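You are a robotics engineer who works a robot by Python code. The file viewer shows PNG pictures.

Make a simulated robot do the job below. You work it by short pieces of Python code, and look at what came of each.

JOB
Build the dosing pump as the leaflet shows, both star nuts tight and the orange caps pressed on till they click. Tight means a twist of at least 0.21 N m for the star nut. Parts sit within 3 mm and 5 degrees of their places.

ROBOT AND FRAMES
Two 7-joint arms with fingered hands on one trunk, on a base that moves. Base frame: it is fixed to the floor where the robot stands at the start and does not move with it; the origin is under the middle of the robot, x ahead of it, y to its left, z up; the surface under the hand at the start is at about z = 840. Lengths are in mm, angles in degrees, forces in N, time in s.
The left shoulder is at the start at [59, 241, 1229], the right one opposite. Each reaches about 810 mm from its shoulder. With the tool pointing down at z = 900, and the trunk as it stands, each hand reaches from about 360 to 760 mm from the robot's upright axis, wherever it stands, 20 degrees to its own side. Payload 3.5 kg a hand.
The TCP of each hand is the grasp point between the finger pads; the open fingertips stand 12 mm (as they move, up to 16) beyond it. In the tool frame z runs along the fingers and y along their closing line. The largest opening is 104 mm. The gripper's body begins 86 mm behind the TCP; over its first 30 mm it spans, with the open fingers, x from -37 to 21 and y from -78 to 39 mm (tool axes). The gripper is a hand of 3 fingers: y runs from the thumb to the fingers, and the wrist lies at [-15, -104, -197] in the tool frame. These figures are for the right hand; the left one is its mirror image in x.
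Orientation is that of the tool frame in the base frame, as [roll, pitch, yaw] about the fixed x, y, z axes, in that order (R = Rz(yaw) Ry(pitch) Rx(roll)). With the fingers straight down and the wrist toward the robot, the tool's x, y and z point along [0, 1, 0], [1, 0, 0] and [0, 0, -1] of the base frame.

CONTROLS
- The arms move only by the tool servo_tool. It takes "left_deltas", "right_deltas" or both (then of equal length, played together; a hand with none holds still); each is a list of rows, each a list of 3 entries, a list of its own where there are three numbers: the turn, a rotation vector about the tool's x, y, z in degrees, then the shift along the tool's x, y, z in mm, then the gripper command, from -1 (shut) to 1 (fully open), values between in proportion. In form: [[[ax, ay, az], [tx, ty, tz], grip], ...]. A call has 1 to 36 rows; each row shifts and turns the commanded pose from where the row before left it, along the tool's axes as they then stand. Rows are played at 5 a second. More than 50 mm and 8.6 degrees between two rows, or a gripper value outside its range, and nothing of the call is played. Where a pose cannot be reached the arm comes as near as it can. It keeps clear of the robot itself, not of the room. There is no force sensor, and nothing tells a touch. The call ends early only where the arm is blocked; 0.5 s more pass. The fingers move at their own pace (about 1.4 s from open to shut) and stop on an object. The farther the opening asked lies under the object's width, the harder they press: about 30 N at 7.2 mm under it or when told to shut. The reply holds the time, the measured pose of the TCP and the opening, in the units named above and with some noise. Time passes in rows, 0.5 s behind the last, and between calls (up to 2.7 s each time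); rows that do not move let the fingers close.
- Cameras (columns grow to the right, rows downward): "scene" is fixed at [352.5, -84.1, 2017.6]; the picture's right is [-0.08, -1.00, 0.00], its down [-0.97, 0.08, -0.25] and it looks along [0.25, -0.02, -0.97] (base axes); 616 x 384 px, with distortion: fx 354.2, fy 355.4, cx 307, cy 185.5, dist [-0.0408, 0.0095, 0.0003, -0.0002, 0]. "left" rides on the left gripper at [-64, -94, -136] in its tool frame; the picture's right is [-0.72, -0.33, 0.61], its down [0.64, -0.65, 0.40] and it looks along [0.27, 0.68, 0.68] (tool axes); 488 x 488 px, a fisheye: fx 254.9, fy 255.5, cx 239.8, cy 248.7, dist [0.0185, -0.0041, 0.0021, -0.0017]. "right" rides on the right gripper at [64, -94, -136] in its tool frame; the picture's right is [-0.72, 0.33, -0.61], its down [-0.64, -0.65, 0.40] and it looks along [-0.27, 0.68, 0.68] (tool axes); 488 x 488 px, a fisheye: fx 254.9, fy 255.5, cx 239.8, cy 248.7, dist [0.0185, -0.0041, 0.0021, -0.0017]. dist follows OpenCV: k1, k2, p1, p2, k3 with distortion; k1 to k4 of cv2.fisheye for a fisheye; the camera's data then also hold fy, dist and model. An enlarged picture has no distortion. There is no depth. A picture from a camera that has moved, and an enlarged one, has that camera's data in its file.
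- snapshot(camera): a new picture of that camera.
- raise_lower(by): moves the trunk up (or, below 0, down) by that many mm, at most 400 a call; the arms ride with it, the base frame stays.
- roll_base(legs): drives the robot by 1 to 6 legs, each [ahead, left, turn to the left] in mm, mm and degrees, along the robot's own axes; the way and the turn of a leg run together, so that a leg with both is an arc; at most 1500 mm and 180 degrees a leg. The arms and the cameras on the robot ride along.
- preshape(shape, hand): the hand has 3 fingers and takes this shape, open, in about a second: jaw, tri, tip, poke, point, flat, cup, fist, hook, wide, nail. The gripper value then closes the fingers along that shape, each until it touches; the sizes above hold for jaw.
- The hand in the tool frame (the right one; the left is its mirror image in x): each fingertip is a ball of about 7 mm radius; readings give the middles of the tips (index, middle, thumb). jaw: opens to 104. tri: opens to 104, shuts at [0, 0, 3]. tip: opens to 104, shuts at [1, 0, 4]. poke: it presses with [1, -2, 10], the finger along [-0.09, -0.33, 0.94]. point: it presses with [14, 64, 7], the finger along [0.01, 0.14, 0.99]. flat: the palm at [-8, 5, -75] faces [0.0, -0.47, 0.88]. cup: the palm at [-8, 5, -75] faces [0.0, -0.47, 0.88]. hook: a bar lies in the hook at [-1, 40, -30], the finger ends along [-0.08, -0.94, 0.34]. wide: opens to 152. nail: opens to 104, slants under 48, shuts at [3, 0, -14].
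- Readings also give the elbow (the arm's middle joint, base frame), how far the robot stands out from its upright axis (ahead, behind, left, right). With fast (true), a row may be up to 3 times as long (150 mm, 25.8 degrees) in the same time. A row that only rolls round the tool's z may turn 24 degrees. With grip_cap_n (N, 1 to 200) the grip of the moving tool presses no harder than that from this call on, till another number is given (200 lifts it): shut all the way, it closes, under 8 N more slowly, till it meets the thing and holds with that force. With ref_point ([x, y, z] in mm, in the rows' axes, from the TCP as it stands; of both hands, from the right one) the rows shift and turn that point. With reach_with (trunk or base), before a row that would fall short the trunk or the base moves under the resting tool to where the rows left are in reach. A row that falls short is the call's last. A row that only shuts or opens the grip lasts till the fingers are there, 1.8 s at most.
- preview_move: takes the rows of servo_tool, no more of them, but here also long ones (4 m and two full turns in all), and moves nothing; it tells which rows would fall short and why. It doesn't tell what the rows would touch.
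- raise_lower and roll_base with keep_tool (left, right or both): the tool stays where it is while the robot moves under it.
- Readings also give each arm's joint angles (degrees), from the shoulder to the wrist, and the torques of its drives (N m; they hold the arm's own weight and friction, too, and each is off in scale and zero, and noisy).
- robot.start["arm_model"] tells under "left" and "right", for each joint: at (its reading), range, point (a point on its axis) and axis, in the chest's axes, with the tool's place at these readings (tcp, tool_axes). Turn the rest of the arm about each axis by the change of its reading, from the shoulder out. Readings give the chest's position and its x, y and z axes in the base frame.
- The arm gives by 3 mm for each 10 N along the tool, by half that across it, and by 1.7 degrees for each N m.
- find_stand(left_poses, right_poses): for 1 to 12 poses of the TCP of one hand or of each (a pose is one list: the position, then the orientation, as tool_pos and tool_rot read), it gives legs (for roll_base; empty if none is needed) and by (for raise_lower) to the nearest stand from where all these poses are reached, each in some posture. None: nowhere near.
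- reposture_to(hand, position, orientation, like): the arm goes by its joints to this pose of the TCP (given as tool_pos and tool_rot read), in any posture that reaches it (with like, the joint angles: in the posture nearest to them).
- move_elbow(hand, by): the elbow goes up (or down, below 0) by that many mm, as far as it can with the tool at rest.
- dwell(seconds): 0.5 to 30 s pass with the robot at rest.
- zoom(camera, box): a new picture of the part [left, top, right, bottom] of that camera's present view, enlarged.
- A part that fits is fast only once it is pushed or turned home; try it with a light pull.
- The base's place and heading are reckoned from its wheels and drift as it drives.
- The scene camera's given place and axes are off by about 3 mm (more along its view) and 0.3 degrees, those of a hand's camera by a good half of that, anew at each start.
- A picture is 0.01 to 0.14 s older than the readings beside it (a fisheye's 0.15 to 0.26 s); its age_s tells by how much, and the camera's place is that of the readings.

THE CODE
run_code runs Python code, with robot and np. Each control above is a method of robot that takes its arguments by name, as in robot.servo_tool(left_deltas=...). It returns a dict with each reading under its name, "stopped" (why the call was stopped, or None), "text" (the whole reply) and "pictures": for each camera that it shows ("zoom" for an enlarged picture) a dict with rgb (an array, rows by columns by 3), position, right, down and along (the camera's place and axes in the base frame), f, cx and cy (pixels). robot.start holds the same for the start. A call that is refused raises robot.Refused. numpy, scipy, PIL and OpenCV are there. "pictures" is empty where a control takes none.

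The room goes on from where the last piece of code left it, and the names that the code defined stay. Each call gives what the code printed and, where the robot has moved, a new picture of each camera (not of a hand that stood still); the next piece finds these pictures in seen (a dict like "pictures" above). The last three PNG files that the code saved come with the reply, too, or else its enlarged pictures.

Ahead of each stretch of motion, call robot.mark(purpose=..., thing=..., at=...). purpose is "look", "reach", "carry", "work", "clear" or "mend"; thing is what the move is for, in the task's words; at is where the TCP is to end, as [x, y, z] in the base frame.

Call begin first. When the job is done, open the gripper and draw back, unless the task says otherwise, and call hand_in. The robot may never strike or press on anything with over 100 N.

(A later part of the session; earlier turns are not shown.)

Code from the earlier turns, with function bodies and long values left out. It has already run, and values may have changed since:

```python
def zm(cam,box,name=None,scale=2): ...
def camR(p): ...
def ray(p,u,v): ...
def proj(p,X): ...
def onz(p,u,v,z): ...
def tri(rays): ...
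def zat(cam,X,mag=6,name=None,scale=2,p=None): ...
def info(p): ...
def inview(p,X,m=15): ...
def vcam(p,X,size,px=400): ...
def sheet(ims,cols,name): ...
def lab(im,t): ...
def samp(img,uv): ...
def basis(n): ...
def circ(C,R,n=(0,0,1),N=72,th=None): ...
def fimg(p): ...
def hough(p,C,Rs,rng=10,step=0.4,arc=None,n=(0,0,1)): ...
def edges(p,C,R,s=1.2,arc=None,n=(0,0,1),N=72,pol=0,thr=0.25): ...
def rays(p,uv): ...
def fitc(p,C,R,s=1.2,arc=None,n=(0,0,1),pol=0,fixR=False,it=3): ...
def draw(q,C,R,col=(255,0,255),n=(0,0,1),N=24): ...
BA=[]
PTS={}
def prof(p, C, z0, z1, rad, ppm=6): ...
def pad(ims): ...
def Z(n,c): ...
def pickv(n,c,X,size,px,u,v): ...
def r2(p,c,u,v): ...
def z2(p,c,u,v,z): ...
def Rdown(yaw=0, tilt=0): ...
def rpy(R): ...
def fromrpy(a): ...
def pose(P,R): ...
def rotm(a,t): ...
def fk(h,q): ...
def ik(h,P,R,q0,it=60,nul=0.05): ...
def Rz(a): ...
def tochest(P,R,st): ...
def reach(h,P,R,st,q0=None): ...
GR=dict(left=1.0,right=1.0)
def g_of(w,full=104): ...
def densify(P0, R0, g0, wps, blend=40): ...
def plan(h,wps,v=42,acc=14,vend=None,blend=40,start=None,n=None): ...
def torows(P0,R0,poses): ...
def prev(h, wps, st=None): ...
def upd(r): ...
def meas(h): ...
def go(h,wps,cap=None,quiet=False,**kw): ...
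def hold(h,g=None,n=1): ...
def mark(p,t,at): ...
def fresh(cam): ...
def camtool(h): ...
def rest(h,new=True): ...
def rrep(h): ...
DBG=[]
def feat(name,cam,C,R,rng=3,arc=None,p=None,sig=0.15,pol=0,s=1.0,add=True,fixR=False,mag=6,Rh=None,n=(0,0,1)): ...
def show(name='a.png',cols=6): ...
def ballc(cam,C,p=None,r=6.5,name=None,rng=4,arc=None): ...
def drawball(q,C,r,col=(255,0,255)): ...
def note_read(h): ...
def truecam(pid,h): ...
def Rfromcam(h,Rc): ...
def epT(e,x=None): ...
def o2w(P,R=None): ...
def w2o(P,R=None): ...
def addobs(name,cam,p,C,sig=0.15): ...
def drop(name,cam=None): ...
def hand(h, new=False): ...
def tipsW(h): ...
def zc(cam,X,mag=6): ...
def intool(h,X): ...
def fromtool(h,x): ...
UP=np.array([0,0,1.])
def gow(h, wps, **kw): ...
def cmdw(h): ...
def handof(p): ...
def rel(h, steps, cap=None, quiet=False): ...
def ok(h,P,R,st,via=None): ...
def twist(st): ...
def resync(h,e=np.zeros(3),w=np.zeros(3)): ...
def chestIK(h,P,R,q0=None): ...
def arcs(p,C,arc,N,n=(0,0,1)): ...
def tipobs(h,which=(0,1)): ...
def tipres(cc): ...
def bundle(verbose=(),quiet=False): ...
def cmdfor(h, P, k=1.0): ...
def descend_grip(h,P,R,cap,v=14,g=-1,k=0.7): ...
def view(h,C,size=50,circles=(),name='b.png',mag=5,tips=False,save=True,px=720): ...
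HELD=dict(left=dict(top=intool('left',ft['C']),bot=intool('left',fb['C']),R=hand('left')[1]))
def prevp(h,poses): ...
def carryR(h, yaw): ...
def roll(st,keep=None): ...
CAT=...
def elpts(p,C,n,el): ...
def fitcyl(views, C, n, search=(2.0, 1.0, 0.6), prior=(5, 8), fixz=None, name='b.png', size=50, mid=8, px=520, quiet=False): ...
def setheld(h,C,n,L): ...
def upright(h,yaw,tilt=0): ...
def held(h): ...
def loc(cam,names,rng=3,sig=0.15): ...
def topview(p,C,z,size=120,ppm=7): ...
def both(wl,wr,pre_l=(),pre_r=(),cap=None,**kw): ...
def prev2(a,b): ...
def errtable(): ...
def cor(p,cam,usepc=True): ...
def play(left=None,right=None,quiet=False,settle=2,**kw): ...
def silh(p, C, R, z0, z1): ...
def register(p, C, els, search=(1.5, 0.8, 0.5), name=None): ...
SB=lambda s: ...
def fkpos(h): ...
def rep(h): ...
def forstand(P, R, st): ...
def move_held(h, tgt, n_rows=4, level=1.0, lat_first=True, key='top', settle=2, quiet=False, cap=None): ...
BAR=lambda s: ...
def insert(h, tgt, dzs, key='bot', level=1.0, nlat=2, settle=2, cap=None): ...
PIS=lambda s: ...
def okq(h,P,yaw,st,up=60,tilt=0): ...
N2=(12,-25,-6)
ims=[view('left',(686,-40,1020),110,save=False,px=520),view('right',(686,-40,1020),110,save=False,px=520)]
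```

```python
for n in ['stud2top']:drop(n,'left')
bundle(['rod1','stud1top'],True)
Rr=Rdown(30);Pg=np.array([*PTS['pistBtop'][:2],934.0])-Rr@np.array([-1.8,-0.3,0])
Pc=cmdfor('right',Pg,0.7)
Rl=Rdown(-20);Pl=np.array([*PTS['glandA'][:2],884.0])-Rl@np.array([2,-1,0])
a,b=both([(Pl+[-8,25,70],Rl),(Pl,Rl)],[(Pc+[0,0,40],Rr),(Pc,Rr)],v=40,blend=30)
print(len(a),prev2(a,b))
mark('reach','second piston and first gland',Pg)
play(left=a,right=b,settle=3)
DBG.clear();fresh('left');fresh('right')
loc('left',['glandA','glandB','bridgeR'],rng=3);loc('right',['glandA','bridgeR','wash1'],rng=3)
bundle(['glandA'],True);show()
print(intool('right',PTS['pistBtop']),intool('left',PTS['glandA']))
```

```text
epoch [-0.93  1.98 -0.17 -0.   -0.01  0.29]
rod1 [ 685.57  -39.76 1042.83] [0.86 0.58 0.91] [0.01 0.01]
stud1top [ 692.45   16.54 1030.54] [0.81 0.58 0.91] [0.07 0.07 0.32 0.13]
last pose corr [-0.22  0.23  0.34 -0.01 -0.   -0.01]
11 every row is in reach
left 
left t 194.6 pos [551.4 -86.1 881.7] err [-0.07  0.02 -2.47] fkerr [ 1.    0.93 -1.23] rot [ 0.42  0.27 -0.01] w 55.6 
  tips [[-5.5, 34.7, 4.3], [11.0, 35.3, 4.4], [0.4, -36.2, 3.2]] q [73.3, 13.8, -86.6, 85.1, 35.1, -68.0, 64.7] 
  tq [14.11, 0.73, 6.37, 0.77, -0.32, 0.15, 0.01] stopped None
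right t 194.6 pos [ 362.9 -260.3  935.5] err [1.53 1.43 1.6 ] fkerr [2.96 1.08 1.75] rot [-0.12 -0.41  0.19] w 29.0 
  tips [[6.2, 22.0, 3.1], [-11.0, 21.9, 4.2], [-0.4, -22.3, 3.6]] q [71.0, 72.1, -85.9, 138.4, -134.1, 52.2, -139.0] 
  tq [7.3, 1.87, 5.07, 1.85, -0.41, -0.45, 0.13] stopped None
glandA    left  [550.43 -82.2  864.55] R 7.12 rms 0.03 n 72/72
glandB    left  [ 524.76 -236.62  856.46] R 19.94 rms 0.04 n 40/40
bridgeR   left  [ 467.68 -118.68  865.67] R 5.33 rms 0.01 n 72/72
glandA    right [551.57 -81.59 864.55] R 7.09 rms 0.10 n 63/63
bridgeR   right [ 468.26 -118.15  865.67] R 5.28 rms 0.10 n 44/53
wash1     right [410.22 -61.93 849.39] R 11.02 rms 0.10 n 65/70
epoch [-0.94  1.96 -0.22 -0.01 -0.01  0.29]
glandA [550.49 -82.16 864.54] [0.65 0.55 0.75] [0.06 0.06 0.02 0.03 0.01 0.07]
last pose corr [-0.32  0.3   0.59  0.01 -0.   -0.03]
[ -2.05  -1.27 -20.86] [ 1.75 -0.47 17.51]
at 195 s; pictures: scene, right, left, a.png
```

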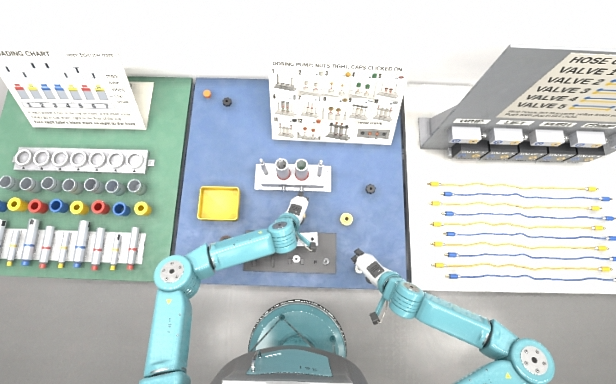

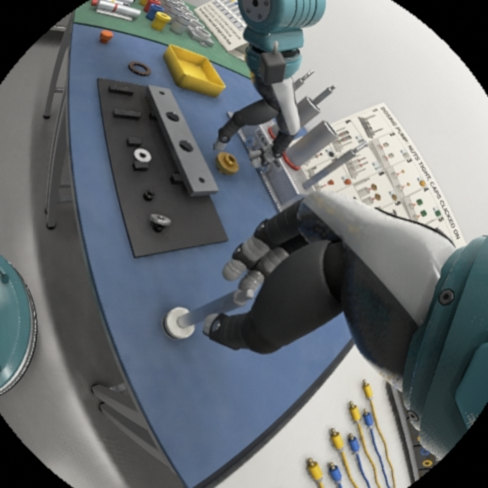

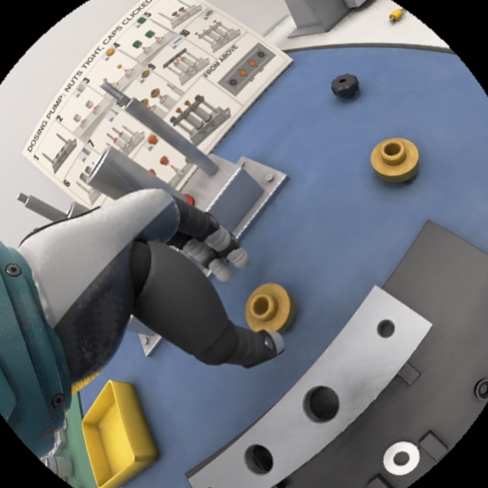

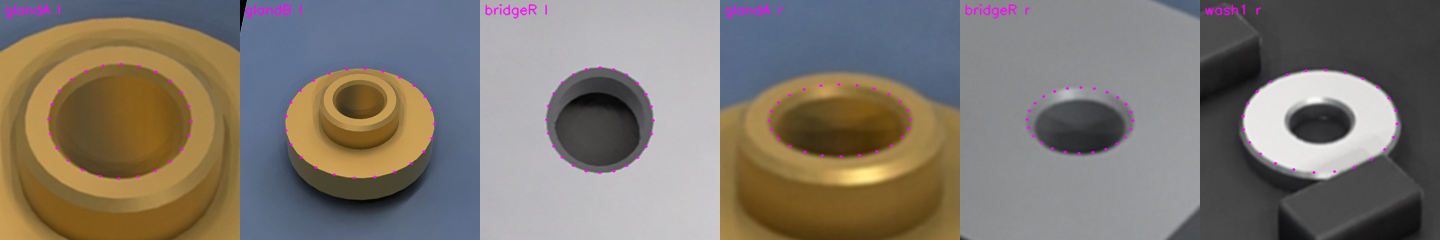

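```python
CA=PTS['glandA'].copy();CB=PTS['glandB'].copy()
def circ(C,z,R):return (np.array([C[0],C[1],z]),R)
ims=[view('right',[CA[0],CA[1],852],60,[circ(CA,856.5,20),circ(CA,848.5,20),circ(CA,840.5,14.5),circ(CA,864.5,9)],save=False,px=640),
     view('left',[CB[0],CB[1],852],60,[circ(CB,856.5,20),circ(CB,848.5,20),circ(CB,840.5,14.5),circ(CB,864.5,9)],save=False,px=640)]
sheet(ims,2,'a.png')
```

```text
Traceback (most recent call last):
  File "code120", line 3, in <module>
    ims=[view('right',[CA[0],CA[1],852],60,[circ(CA,856.5,20),circ(CA,848.5,20),circ(CA,840.5,14.5),circ(CA,864.5,9)],save=False,px=640),
         ~~~~^^^^^^^^^^^^^^^^^^^^^^^^^^^^^^^^^^^^^^^^^^^^^^^^^^^^^^^^^^^^^^^^^^^^^^^^^^^^^^^^^^^^^^^^^^^^^^^^^^^^^^^^^^^^^^^^^^^^^^^^^^^
  File "code41", line 11, in view
    for c in circles:draw(q,c[0],c[1],c[2] if len(c)>2 else (255,0,255),N=36)
                     ~~~~^^^^^^^^^^^^^^^^^^^^^^^^^^^^^^^^^^^^^^^^^^^^^^^^^^^^
  File "code9", line 59, in draw
    for u,v in proj(q,circ(C,R,n,N)):
                      ~~~~^^^^^^^^^
TypeError: circ() takes 3 positional arguments but 4 were given
at 195 s; pictures: 1047_zoom.png
```

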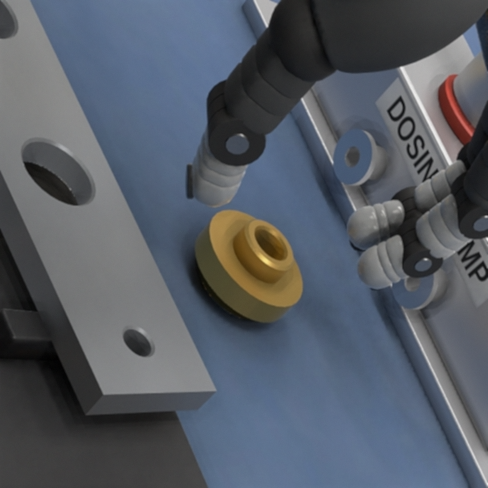

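```python
import linecache,re
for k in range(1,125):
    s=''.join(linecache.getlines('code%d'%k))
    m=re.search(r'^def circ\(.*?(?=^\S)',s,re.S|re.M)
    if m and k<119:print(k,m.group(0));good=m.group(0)
exec(good)
def cz_(C,z,R):return (np.array([C[0],C[1],z]),R)
ims=[view('right',[CA[0],CA[1],852],60,[cz_(CA,856.5,20),cz_(CA,848.5,20),cz_(CA,840.5,14.5),cz_(CA,864.5,9)],save=False,px=640),
     view('left',[CB[0],CB[1],852],60,[cz_(CB,856.5,20),cz_(CB,848.5,20),cz_(CB,840.5,14.5),cz_(CB,864.5,9)],save=False,px=640)]
sheet(ims,2,'a.png')
print([ (n,type(globals()[n]).__name__) for n in ('st','g','pre','a','b','f','src','m','s','k','Pc','Pg','Pl','Rr','Rl','PL','RL','Pp','Rp','CA','CB','good')])
defs=set()
for k in range(1,125):
    defs|=set(re.findall(r'^def (\w+)\(',''.join(linecache.getlines('code%d'%k)),re.M))
print(sorted(defs));print('not callable:',[d for d in defs if not callable(globals().get(d))])
```

```text
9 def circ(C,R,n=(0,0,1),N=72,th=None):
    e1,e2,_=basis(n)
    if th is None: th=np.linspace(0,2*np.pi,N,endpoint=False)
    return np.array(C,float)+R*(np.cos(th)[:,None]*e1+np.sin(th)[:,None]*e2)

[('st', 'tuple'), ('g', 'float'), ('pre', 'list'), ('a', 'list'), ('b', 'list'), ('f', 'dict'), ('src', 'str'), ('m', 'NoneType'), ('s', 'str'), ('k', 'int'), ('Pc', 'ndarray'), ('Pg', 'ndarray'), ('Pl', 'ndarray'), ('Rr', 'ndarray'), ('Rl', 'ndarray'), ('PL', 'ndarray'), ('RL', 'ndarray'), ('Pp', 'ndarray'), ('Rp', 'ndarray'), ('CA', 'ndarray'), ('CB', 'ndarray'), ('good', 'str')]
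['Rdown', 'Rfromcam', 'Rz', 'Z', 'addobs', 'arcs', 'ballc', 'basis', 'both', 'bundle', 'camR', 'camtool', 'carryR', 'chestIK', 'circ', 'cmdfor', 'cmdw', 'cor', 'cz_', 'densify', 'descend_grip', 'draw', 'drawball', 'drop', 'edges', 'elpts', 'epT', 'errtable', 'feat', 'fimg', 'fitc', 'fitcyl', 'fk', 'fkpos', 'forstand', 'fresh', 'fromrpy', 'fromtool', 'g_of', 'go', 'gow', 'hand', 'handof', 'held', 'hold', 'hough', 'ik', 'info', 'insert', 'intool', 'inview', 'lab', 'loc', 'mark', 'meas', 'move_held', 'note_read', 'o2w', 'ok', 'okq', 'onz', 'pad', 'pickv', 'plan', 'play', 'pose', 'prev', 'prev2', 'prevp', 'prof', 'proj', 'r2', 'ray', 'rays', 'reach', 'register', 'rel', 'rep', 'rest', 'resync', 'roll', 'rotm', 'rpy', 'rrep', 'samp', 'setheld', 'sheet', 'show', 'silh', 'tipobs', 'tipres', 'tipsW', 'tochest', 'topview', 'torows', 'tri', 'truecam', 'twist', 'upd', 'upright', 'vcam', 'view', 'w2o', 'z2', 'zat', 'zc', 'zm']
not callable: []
at 195 s; pictures: a.png
```

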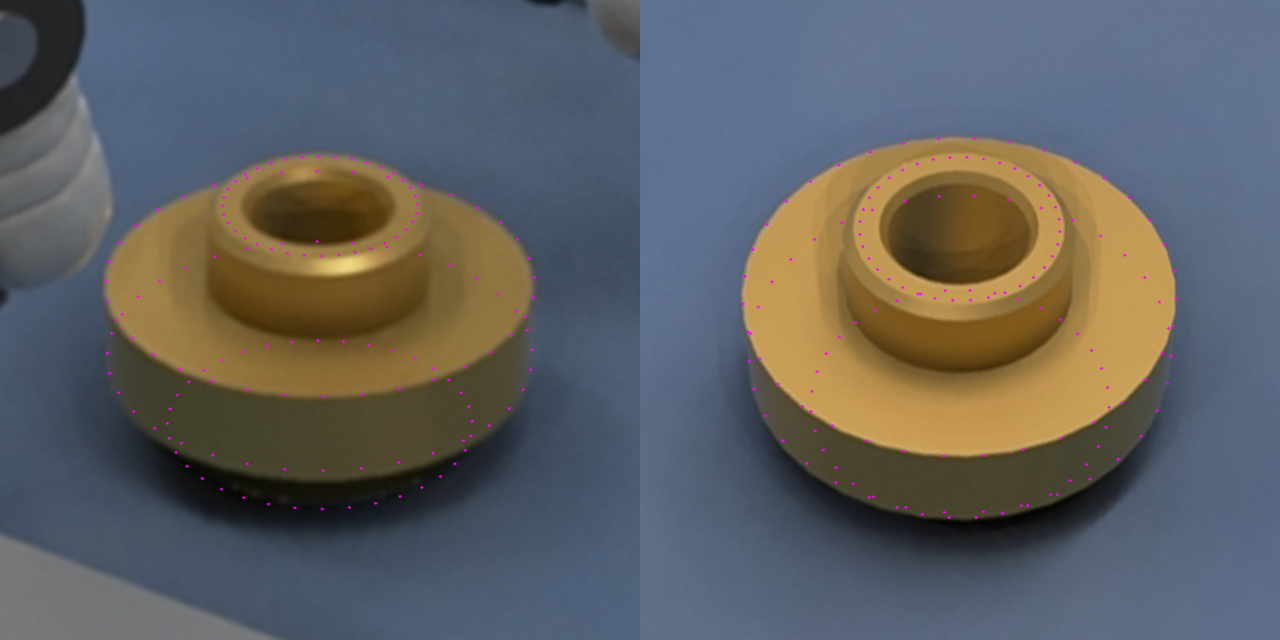

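```python
Pl0,Rl0=cmdw('left');d=hand('left')[1]@(intool('left',PTS['glandA'])-[2,-0.7,-8.3]);print(d)
a=plan('left',gow('left',[(Pl0+d*[1,1,0.45],Rl0),(Pl0+d,Rl0)]),v=14,acc=8,vend=3);a=a+[(a[-1][0],a[-1][1],-1)]
Pr0,Rr0=cmdw('right');dr=hand('right')[1]@((intool('right',PTS['pistBtop'])-[-1.8,-0.5,0])*[1,1,0]);print(dr)
b=[w2o(Pr0+dr,Rr0)+(GR['right'],)]*(len(a)-1);b=b+[(b[-1][0],b[-1][1],-1)]
mark('reach','second piston and first gland',Pl0+d)
play(left=a,right=b,grip_cap_n=11,settle=1)
fresh('left');fresh('right')
sheet([view('left',[CA[0],CA[1],856],90,save=False,px=600),view('right',[362.5,-262,905],140,save=False,px=600)],2,'a.png')
```

```text
[  0.08  -0.12 -25.82]
[-0.54 -0.6  -0.  ]
left t 197.4 pos [553.2 -83.6 858.1] err [ 1.65  2.63 -0.26] fkerr [1.15 2.42 0.61] rot [ 0.42  0.27 -0.01] w 31.2 
  tips [[-6.9, 20.8, 4.0], [10.5, 20.9, 3.8], [0.2, -27.2, 3.6]] q [70.9, 13.3, -87.4, 82.6, 32.8, -65.3, 64.9] 
  tq [13.65, 0.61, 5.89, 0.7, -0.38, 0.2, 0.04] stopped None
right t 197.4 pos [ 364.5 -260.9  932.3] err [ 3.67  1.43 -1.6 ] fkerr [3.37 0.92 0.18] rot [-0.12 -0.41  0.19] w 3.3 
  tips [[5.7, 7.1, 3.8], [-11.7, 8.4, 4.0], [-0.7, -9.8, 2.2]] q [70.8, 72.2, -86.0, 138.2, -134.2, 51.9, -139.1] 
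  tq [7.59, 1.74, 5.34, 1.89, -0.4, -0.52, 0.12] stopped None
at 197 s; pictures: scene, right, left, a.png
```

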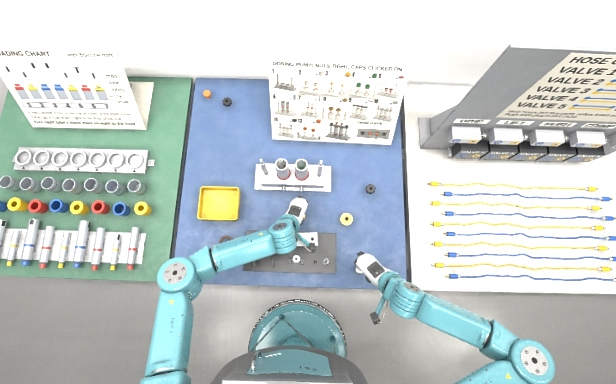

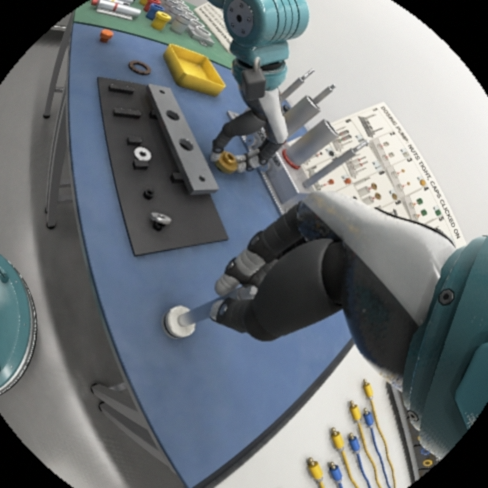

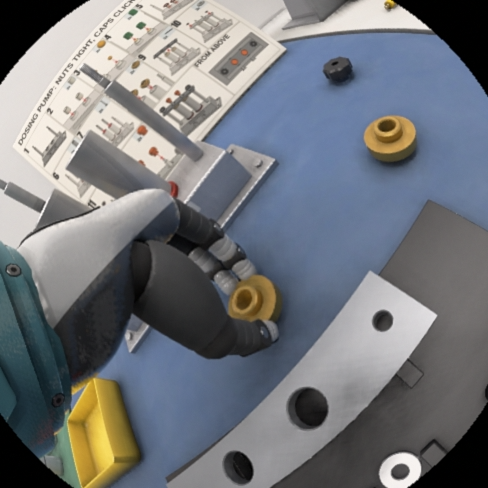

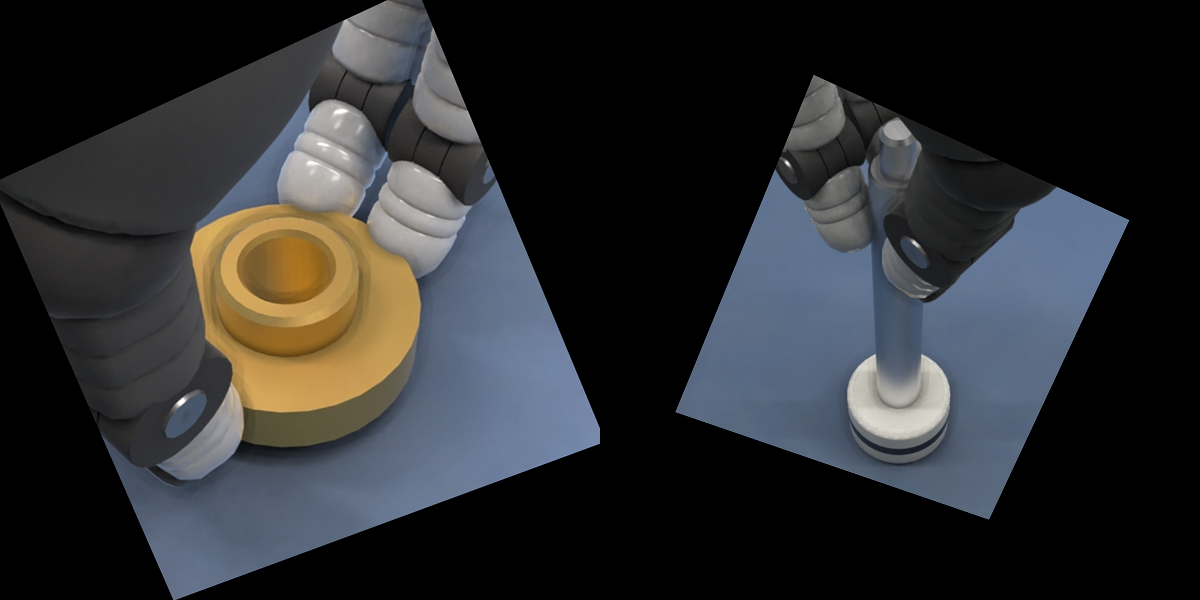

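```python
for n in ['glandA','pistBtop']:CAT.pop(n,None)
setheld('right',PTS['pistBtop'].copy(),UP,114.5);print(HELD['right'])
setheld('left',PTS['glandA'].copy(),UP,24.0);print(HELD['left'])
Pl0,Rl0=cmdw('left');Pr0,Rr0=cmdw('right')
R2=Rdown(12);T2=PTS['barrel2']+[0,0,14];P2=T2-R2@HELD['right']['bot'];print(P2)
a,b=both([(Pl0+[0,0,45],Rl0),((560,20,1010),Rdown(-27)),((590,90,1075),Rdown(-30))],
         [(Pr0+[0,0,45],Rr0),((480,-195,1060),Rdown(24)),((600,-118,P2[2]+6),Rdown(15)),(P2,R2)],v=36,acc=10,blend=35)
print(len(a),prev2(a,b))
```

```text
{'top': array([ -0.9 ,  -2.04, -22.67]), 'bot': array([-0.2 , -2.68, 91.83]), 'n': array([-0.01,  0.01, -1.  ]), 'L': 114.5}
{'top': array([-0.67, -1.36, -6.52]), 'bot': array([-0.82, -1.19, 17.48]), 'n': array([ 0.01, -0.01, -1.  ]), 'L': 24.0}
[ 682.54  -99.89 1095.97]
16 every row is in reach
left
at 197 s; pictures: scene
```

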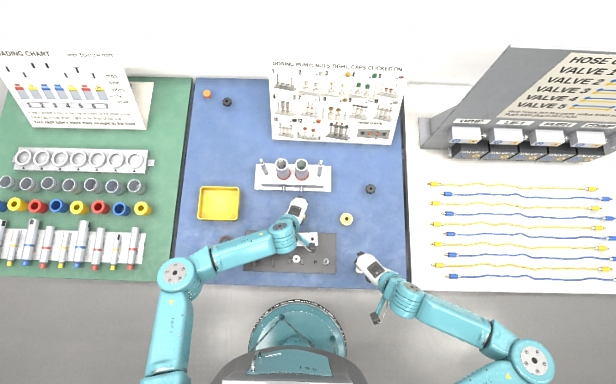

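```python
mark('carry','second piston',P2)
play(left=a,right=b,settle=3)
DBG.clear();fresh('left');fresh('right')
loc('left',['rod1','stud1top','barrel2'],rng=2.5);loc('right',['rod1','stud1top','bridgeR','glandB','barrel1'],rng=2.5)
show()
print(PIS(1),BAR(1))
```

```text
left t 201.6 pos [ 593.2   89.6 1075.5] err [1.54 1.54 0.26] fkerr [1.71 1.84 0.25] rot [ 0.14  0.25 -0.21] w 29.8 
  tips [[-6.0, 20.9, 3.6], [10.5, 20.9, 3.8], [0.0, -25.7, 2.5]] q [90.6, 43.5, -73.1, 98.1, 69.7, -71.2, 30.1] 
  tq [13.75, 2.02, 7.5, -1.02, -0.05, 0.62, -0.01] stopped None
right t 201.6 pos [ 685.1 -103.1 1098.9] err [ 1.85 -0.8   2.74] fkerr [ 1.84 -0.09  3.5 ] rot [-0.32 -0.48  0.19] w 2.4 
  tips [[5.9, 6.6, 2.9], [-11.1, 7.6, 4.3], [-0.6, -9.1, 4.2]] q [99.5, 1.6, -78.1, 44.2, -112.7, 66.7, -153.8] 
  tq [16.77, -0.22, 4.44, 1.04, -0.4, -0.67, 0.15] stopped None
rod1      left  [ 683.6   -38.95 1042.81] R 3.60 rms 0.13 n 66/68
stud1top  left  [ 692.39   16.14 1030.54] R 2.97 rms 0.10 n 59/72
barrel2   left  [ 678.91 -100.61  990.14] R 19.94 rms 0.10 n 54/61
rod1      right [ 686.32  -39.87 1042.81] R 2.72 rms 0.04 n 72/72
stud1top  right [ 692.73   16.78 1030.54] R 3.01 rms 0.04 n 72/72
bridgeR   right [ 468.24 -118.56  865.67] R 5.23 rms 0.10 n 63/72
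glandB not in view
barrel1   right [687.07 -39.99 990.02] R 18.85 rms 0.05 n 65/66
[('c', 0.7, 3.6, (-160, 20)), ('s', 45, 90, 5.95, 1), ('s', 45, 90, 5.95, -1), ('c', 99.3, 14.5, (80, 140)), ('c', 99.3, 14.5, (-140, -80)), ('c', 113.5, 14.5, (-70, 70))] [('c', 0, 20, (-190, 15)), ('c', 0.3, 15.05, (-215, -120)), ('c', 92.7, 20, (-80, 80)), ('s', 8, 88, 20, -1), ('s', 62, 88, 20, 1)]
at 202 s; pictures: scene, right, left, a.png
```

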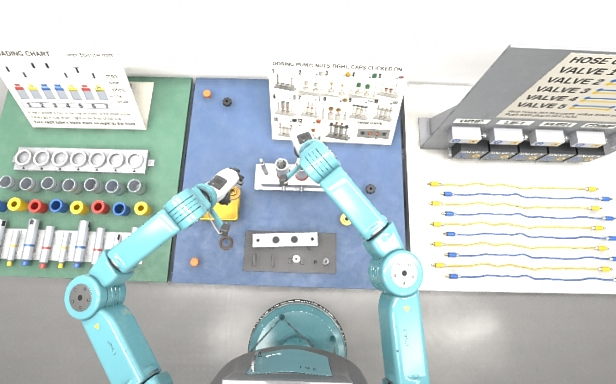

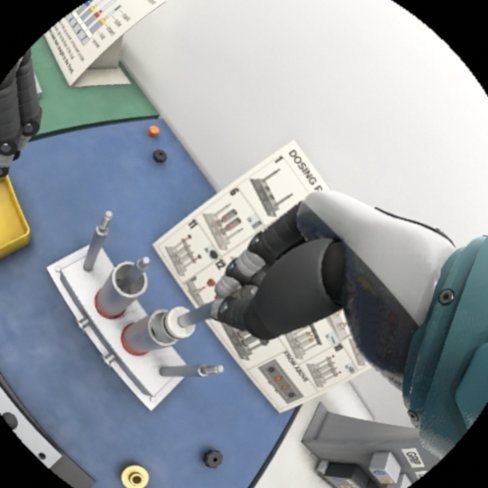

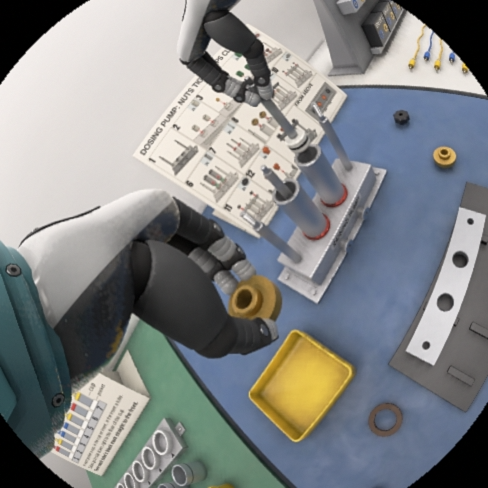

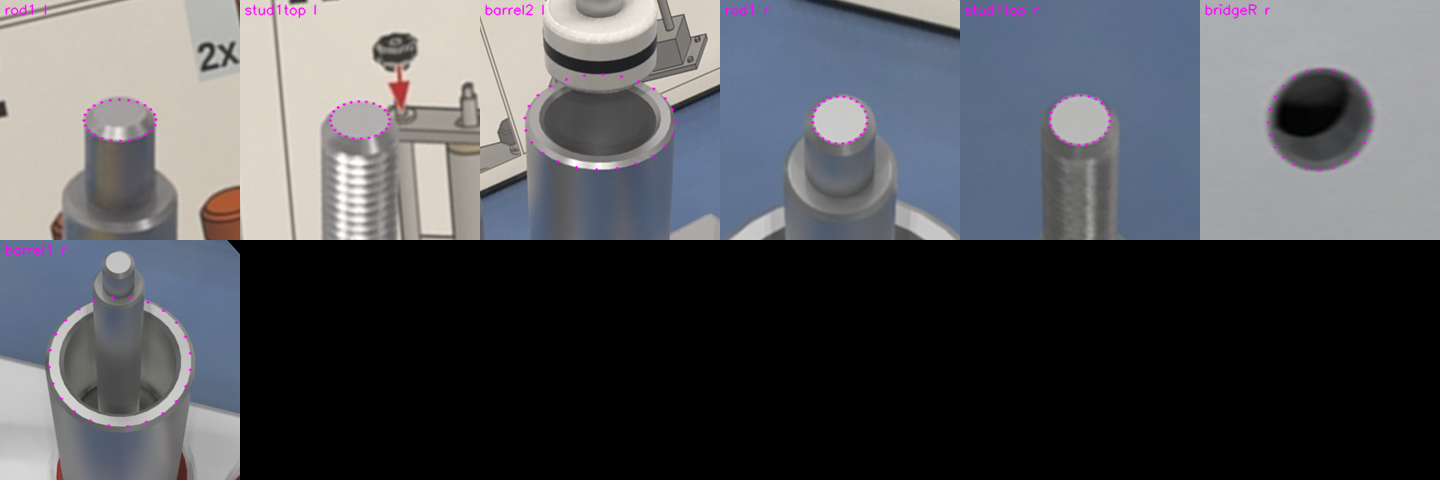

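```python
drop('rod1','left');drop('barrel1','right')
DBG.clear();loc('left',['glandB','nutB','bridgeR'],rng=2.5);loc('right',['nutB'],rng=2.5)
bundle(['rod1','stud1top','barrel2'],True)
C,n=held('right');print(C,n)
M=C-n*95
pr=zc('right',C-n*75,3);pl=zc('left',C-n*85,3.5)
elL=[('s',40,92,5.95,1),('s',40,92,5.95,-1),('c',99.3,14.5,(80,140)),('c',99.3,14.5,(-140,-80)),('c',113.5,14.5,(-70,70))]
C,n=fitcyl([(pr,PIS(1),0.01),(pl,elL,0.01)],C,n,search=(3,1.5,0.8,0.6),size=150,mid=70,px=700)
print('bottom',C-n*114.5,'barrel',PTS['barrel2'])
```

```text
glandB    left  [ 523.31 -235.7   856.45] R 20.01 rms 0.09 n 40/40
nutB      left  [ 618.2  -328.25  861.61] R 3.93 rms 0.17 n 66/72
bridgeR not in view
nutB      right [ 621.   -328.64  861.61] R 4.04 rms 0.08 n 72/72
epoch [-0.98  1.95 -0.2  -0.03 -0.01  0.31]
barrel2 [ 679.98 -100.63  990.17] [0.7  0.56 0.78] [0.03 0.04 0.27 0.08 0.04 0.13]
rod1 [ 685.86  -39.82 1042.67] [0.77 0.57 0.86] [0.05 0.   0.05]
stud1top [ 692.23   16.57 1030.89] [0.76 0.57 0.86] [0.19 0.07 0.45 0.06 0.39 0.21]
last pose corr [-0.18  0.18 -0.49 -0.05  0.02  0.02]
[ 681.41 -101.76 1121.6 ] [-0.  0.  1.]
C [ 683.6  -101.81 1121.94] tilt(x,y) deg [0.57 0.64] sd [0.13 0.09 0.11 0.06 0.05] shifts [-0.  0. -0.  0.] inl 226/294
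bottom [ 682.47 -103.08 1007.45] barrel [ 679.98 -100.63  990.17]
at 202 s; pictures: b.png
```

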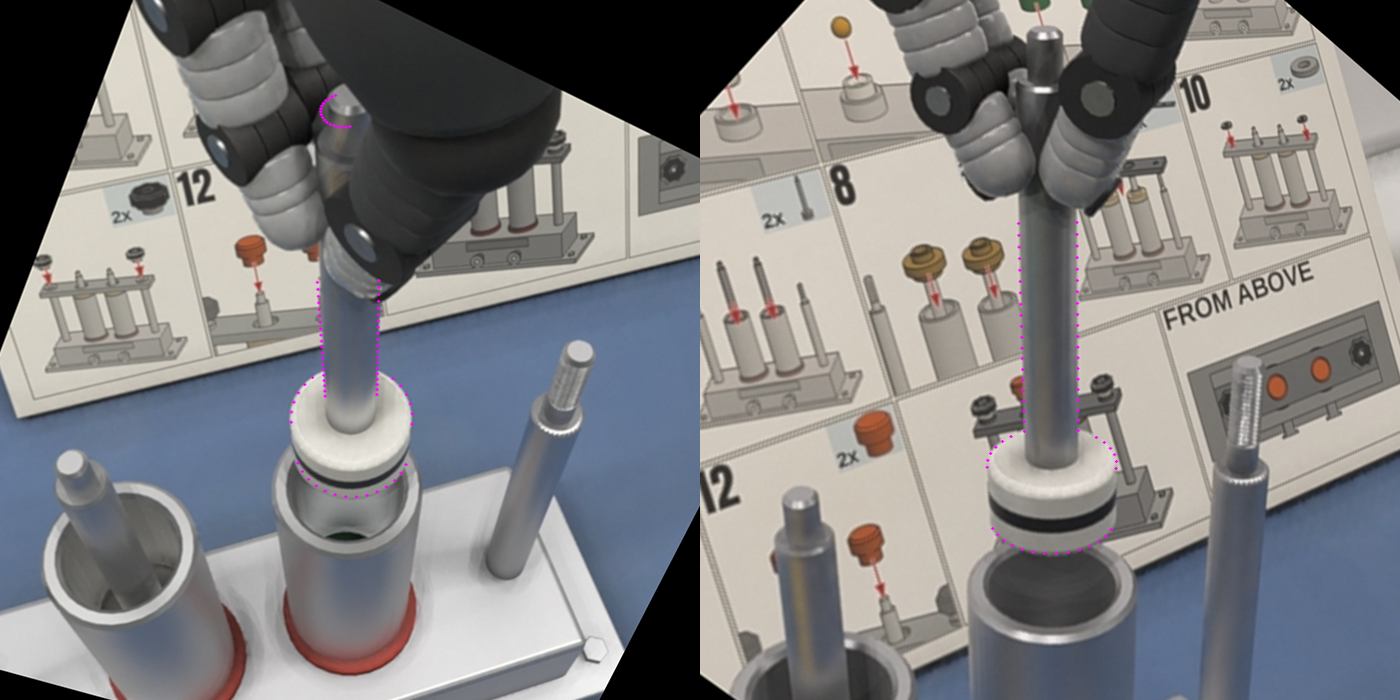

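```python
pl2=zc('left',C-n*10,6)
elT=[('s',1.5,8,3.55,1),('s',1.5,8,3.55,-1),('c',0,2.75,(100,260))]
C1=C+np.array([0.3,-1.5,1.0]);n1=(C1-(C-n*114.5));n1/=np.linalg.norm(n1)
C,n=fitcyl([(pr,PIS(1),0.01),(pl,elL,0.01),(pl2,elT,0.01)],C1,n1,search=(1.5,1.0,0.6),size=150,mid=60,px=640)
print('bottom',C-n*114.5,'barrel',PTS['barrel2'])
```

```text
C [ 685.69 -103.77 1121.6 ] tilt(x,y) deg [ 1.7  -0.55] sd [0.09 0.07 0.06 0.05 0.04] shifts [-0.   -0.    0.   -0.01  0.    0.  ] inl 280/342
bottom [ 682.29 -102.66 1007.15] barrel [ 679.98 -100.63  990.17]
at 202 s; pictures: b.png
```

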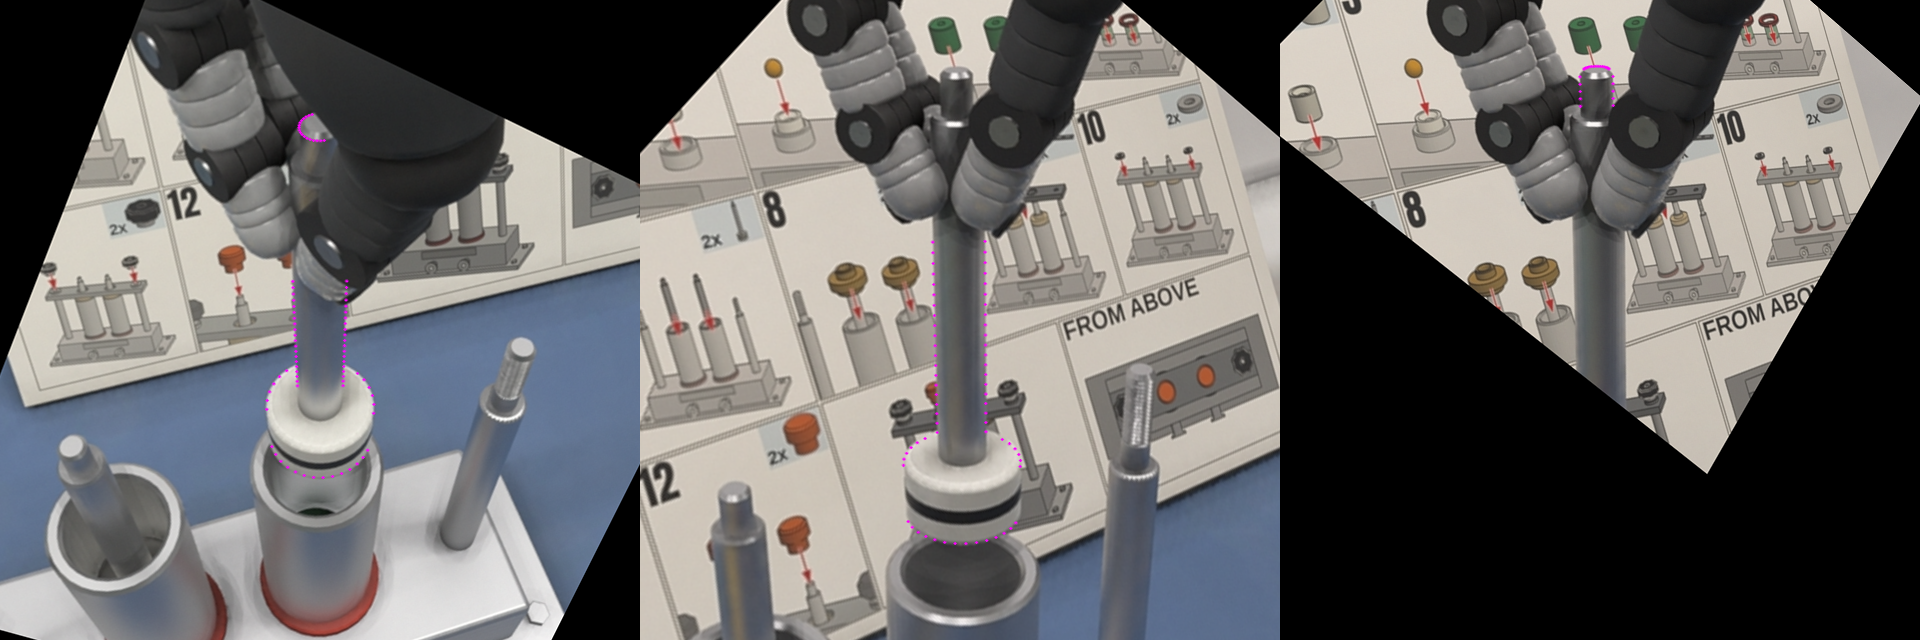

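```python
setheld('right',C,n,114.5);print(HELD['right'])
mark('carry','second piston',(680,-100.6,1086))
insert('right',PTS['barrel2']+[0,0,4.5],[0.15,0.5,0.85,1.0],nlat=3,settle=3)
def pist_check(els=None):
    DBG.clear();fresh('left');fresh('right')
    loc('left',['stud1top','glandB','nutB'],rng=2.5);loc('right',['rod1','stud1top','bridgeR','nutB'],rng=2.5)
    bundle(['rod1'],True)
    C,n=held('right');print('pred',C,n)
    pr=zc('right',C-n*75,3);pl=zc('left',C-n*85,3.5);pl2=zc('left',C-n*10,6)
    C,n=fitcyl([(pr,els or PIS(1),0.01),(pl,els or elL,0.01),(pl2,elT,0.01)],C,n,search=(1.5,1.0,0.6),size=150,mid=60,px=640)
    print('bottom',C-n*114.5,'barrel',PTS['barrel2']);return C,n
C,n=pist_check()
```

```text
{'top': array([ -3.76,   1.71, -22.63]), 'bot': array([-1.17, -2.12, 91.78]), 'n': array([-0.02,  0.03, -1.  ]), 'L': 114.5}
right t 203.3 pos [ 680.4 -100.2 1085.9] err [ 2.16 -0.85  2.21] fkerr [1.94 1.01 1.89] rot [ 0.09 -0.46  0.11] w 2.4 
  tips [[5.8, 5.5, 3.7], [-11.4, 7.5, 3.4], [-0.6, -8.4, 1.6]] q [97.8, 4.2, -79.7, 51.1, -115.6, 65.3, -148.6] 
  tq [16.87, -1.16, 5.08, 0.69, -0.48, -0.63, 0.16] stopped None
stud1top  left  [ 692.77   16.88 1030.89] R 2.97 rms 0.09 n 62/71
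glandB    left  [ 525.81 -236.8   856.36] R 20.04 rms 0.11 n 40/40
nutB      left  [ 621.57 -328.84  861.61] R 3.93 rms 0.17 n 67/72
rod1      right [ 687.26  -39.84 1042.67] R 2.84 rms 0.16 n 66/71
stud1top  right [ 693.21   16.95 1030.89] R 3.00 rms 0.04 n 72/72
bridgeR not in view
nutB not in view
epoch [-1.16  1.93 -0.24 -0.03 -0.    0.29]
rod1 [ 685.95  -39.88 1042.67] [0.76 0.57 0.86] [0.06 0.01 0.03 0.05]
last pose corr [-0.69  0.47  0.01 -0.01 -0.01  0.  ]
pred [ 680.41 -100.12 1107.89] [ 0.   -0.01  1.  ]
C [ 680.39  -99.95 1108.28] tilt(x,y) deg [ 0.67 -0.15] sd [0.1  0.08 0.07 0.05 0.04] shifts [ 0. -0.  0. -0.  0.  0.] inl 305/348
bottom [679.05 -99.65 993.78] barrel [ 679.98 -100.66  990.2 ]
at 203 s; pictures: scene, right, b.png
```

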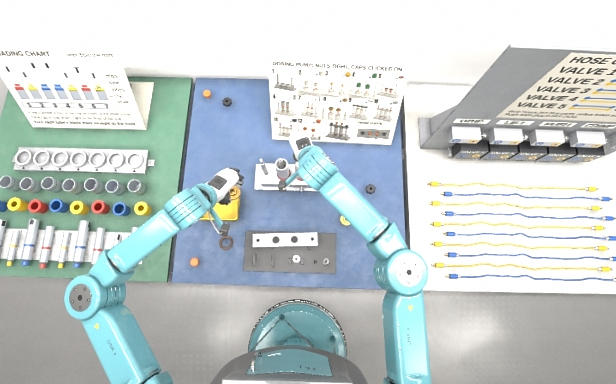

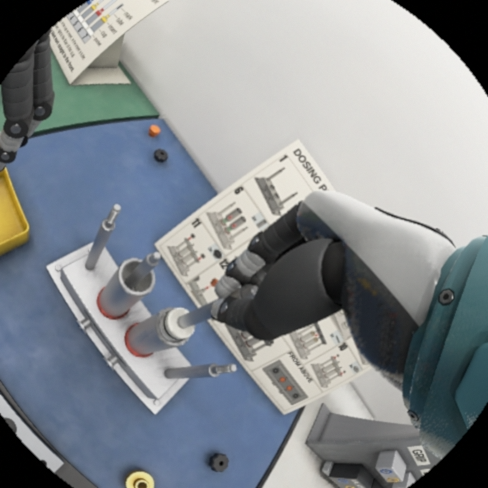

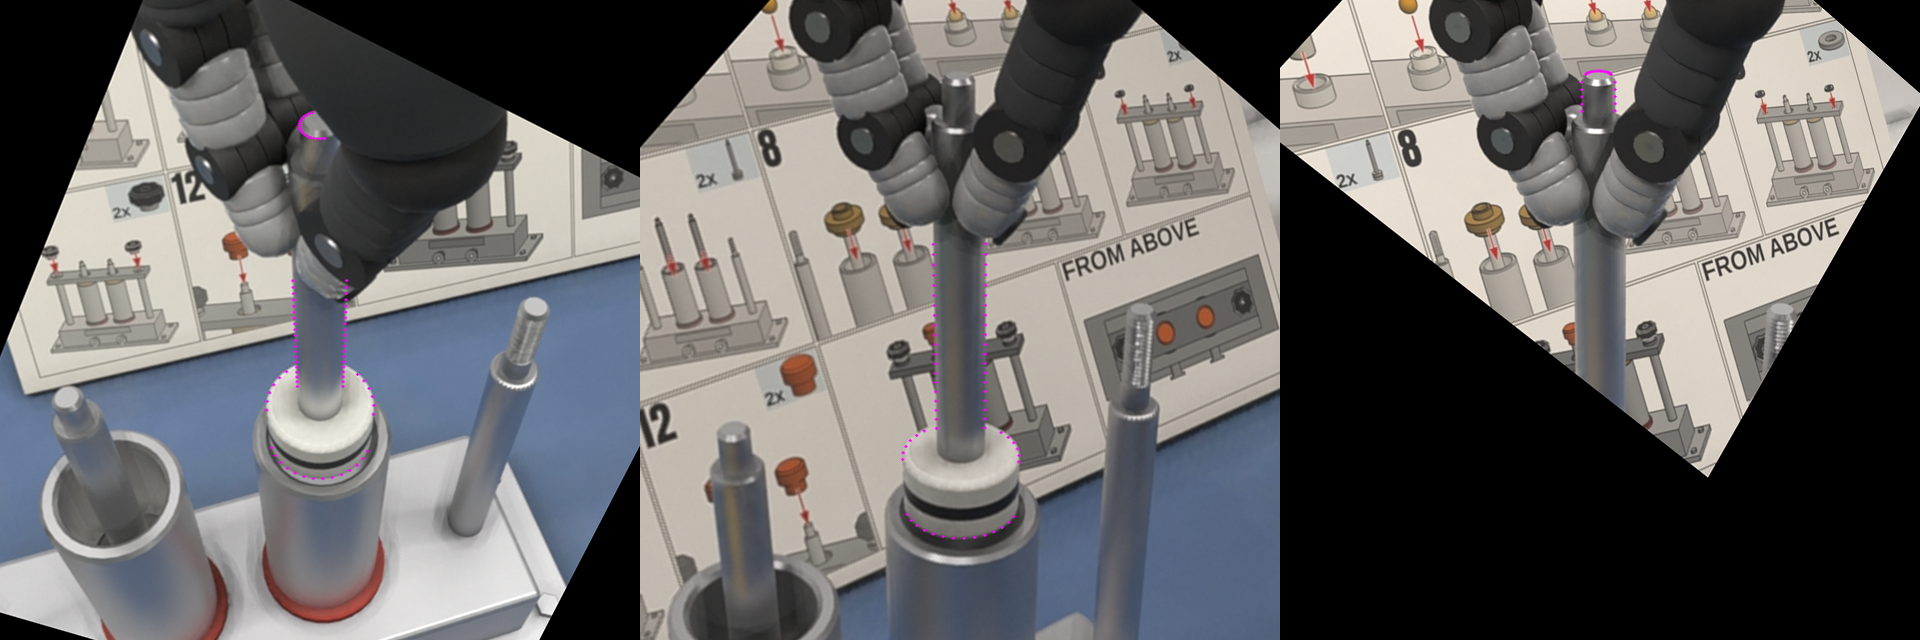

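```python
setheld('right',C,n,114.5)
mark('carry','second piston',(680,-100.6,1020))
tg=np.array([679.8,-100.6,928.0])
insert('right',tg,[0.015,0.045,0.09,0.15,0.25,0.4,0.58,0.75,0.88,0.96,1.0],nlat=2,level=0.7,settle=3)
DBG.clear();fresh('left');fresh('right')
loc('left',['stud1top','glandB','nutB'],rng=2.5);loc('right',['rod1','stud1top'],rng=2.5);bundle(['rod1'],True)
C,n=held('right');print('pred',C,n)
pl2=zc('left',C-n*10,6);pr=zc('right',C-n*20,4)
C,n=fitcyl([(pr,[PIS(1)[0]],0.01),(pl2,elT+[('s',36,48,5.95,1),('s',36,48,5.95,-1)],0.01)],C,n,search=(2.5,1.0,0.6),size=100,mid=30,px=640)
```

```text
right t 206.2 pos [ 679.9  -98.5 1019.3] err [1.67 1.6  1.39] fkerr [2.13 1.61 2.07] rot [-0.29 -0.61  0.12] w 2.1 
  tips [[7.0, 5.1, 4.4], [-11.4, 7.5, 3.4], [0.2, -9.5, 3.5]] q [91.9, 5.0, -83.4, 53.0, -120.1, 59.4, -144.8] 
  tq [15.61, -0.81, 4.6, 0.94, -0.36, -0.46, 0.16] stopped None
stud1top  left  [ 692.43   16.96 1030.95] R 2.99 rms 0.12 n 66/71
glandB    left  [ 525.46 -236.7   856.37] R 20.01 rms 0.10 n 40/40
nutB      left  [ 621.21 -328.67  861.6 ] R 3.95 rms 0.17 n 66/72
rod1      right [ 685.34  -39.82 1042.67] R 2.72 rms 0.12 n 62/70
stud1top  right [ 691.55   16.43 1030.95] R 2.97 rms 0.03 n 70/70
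epoch [-1.18  1.88 -0.22 -0.03 -0.    0.28]
rod1 [ 685.96  -39.9  1042.64] [0.76 0.57 0.85] [0.07 0.01 0.03 0.05 0.01]
last pose corr [ 0.31 -0.17 -0.01  0.    0.    0.  ]
pred [ 680.28  -99.19 1043.03] [-0.    0.01  1.  ]
C [ 679.96  -98.33 1043.44] tilt(x,y) deg [ 2.66 -1.31] sd [0.22 0.15 0.2  0.95 0.87] shifts [ 0. -0.  0.  0.] inl 106/121
at 206 s; pictures: scene, right, b.png
```

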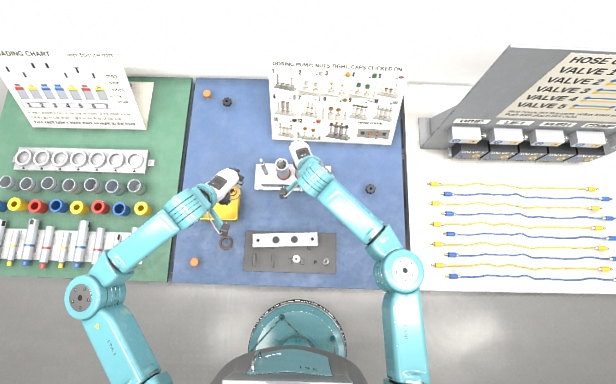

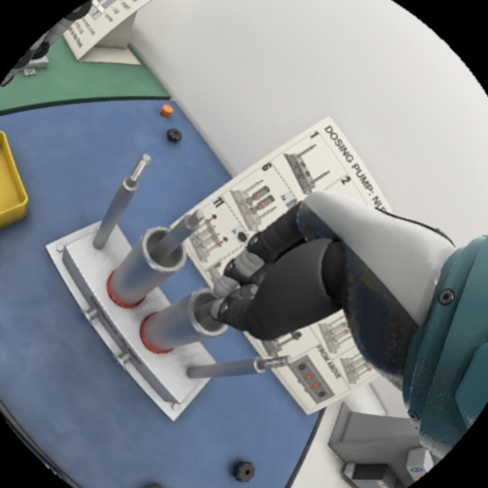

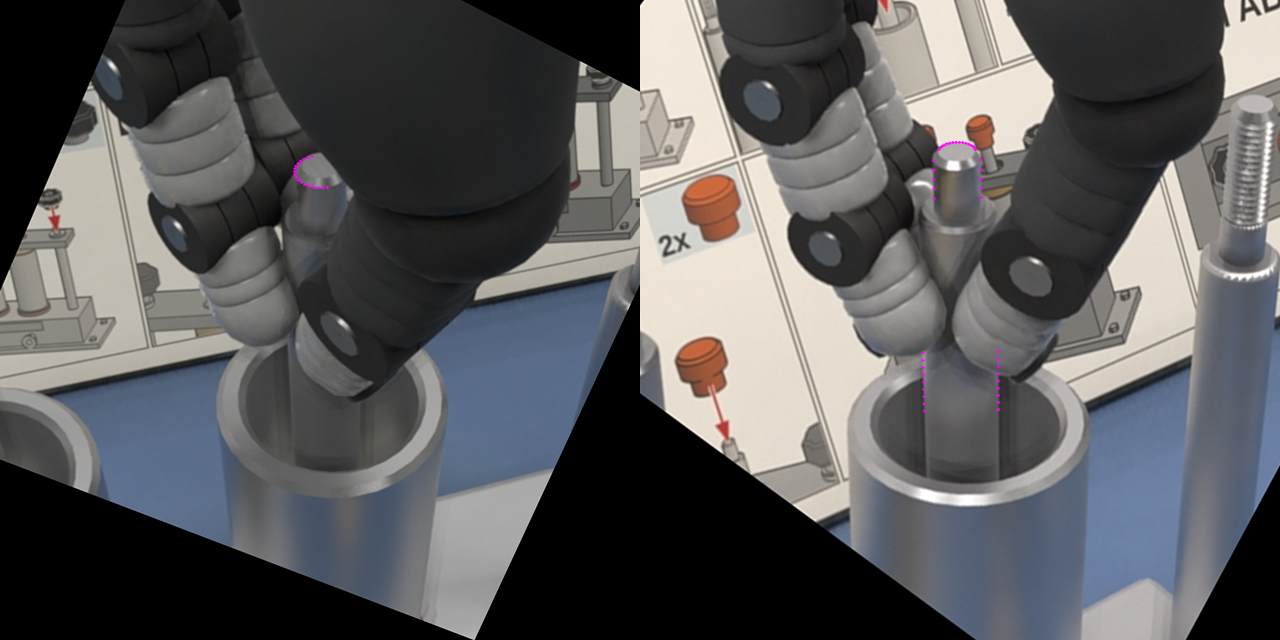

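```python
def GLA(s):
    a=(-75,25) if s>0 else (-25,75)
    return [('c',0,7.05,(-180,180)),('c',0,9.0,(-180,180)),('c',8,20,(-130,-20) if s>0 else (20,130)),('c',17,20,(-70,-5) if s>0 else (5,70))]
C,n=held('left');print(C,n)
pl=zc('left',C-n*8,5)
C,n=fitcyl([(pl,GLA(-1),0.01)],C,n,search=(2.5,1.2,0.6),size=60,mid=8,px=640)
print(intool('left',C),hand('left')[1].T@n)
```

```text
[ 589.53   91.48 1081.78] [-0.    0.01  1.  ]
C [ 594.29   92.31 1076.23] tilt(x,y) deg [ 2.41 -3.01] sd [0.36 0.05 0.45 0.48 0.45] shifts [-0.  0.] inl 79/142
[ 2.44  2.35 -0.97] [-0.02  0.06 -1.  ]
at 206 s; pictures: b.png
```

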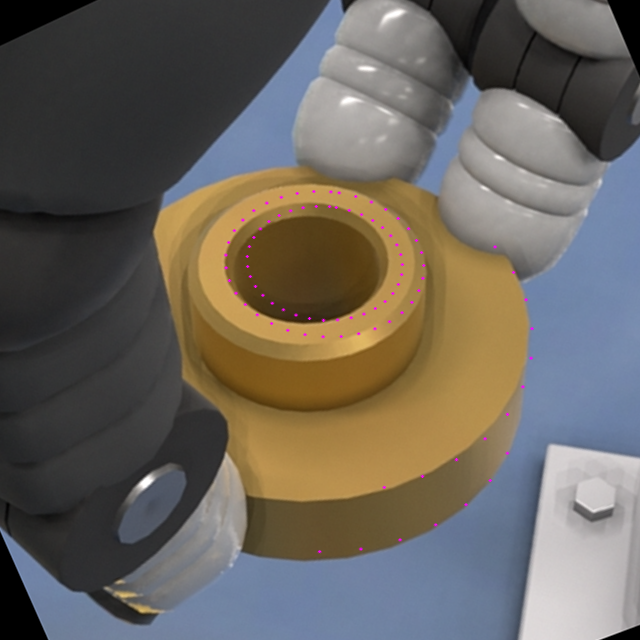

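```python
def GLA(s):
    m=lambda a,b:(-b,-a) if s>0 else (a,b)
    return [('c',0,7.05,(-180,180)),('c',0,9.15,(-180,180)),('c',8,10.1,m(-45,70)),('c',8,20,m(-10,100)),('c',8,20,m(195,225)),('c',17,20,m(-10,65))]
def gland_fit(h,extra=[],name='b.png'):
    C,n=held(h);p=zc(h,C-n*8,5);f=feat('gl',h,C,7.05,3.5,p=p,add=False)
    C,n=fitcyl([(p,GLA(1 if h=='right' else -1),0.01)]+extra,f['C'],n,search=(0.9,0.7,0.5),size=60,mid=8,px=640,name=name)
    print('in tool',intool(h,C),hand(h)[1].T@n);return C,n
C,n=gland_fit('left')
```

```text
gl        left  [ 589.42   93.52 1081.78] R 6.98 rms 0.08 n 72/72
C [ 589.67   93.57 1081.45] tilt(x,y) deg [0.21 0.85] sd [0.23 0.04 0.28 0.36 0.43] shifts [0. 0.] inl 194/210
in tool [ 1.2  -2.28 -6.19] [ 0.01 -0.01 -1.  ]
at 206 s; pictures: b.png
```

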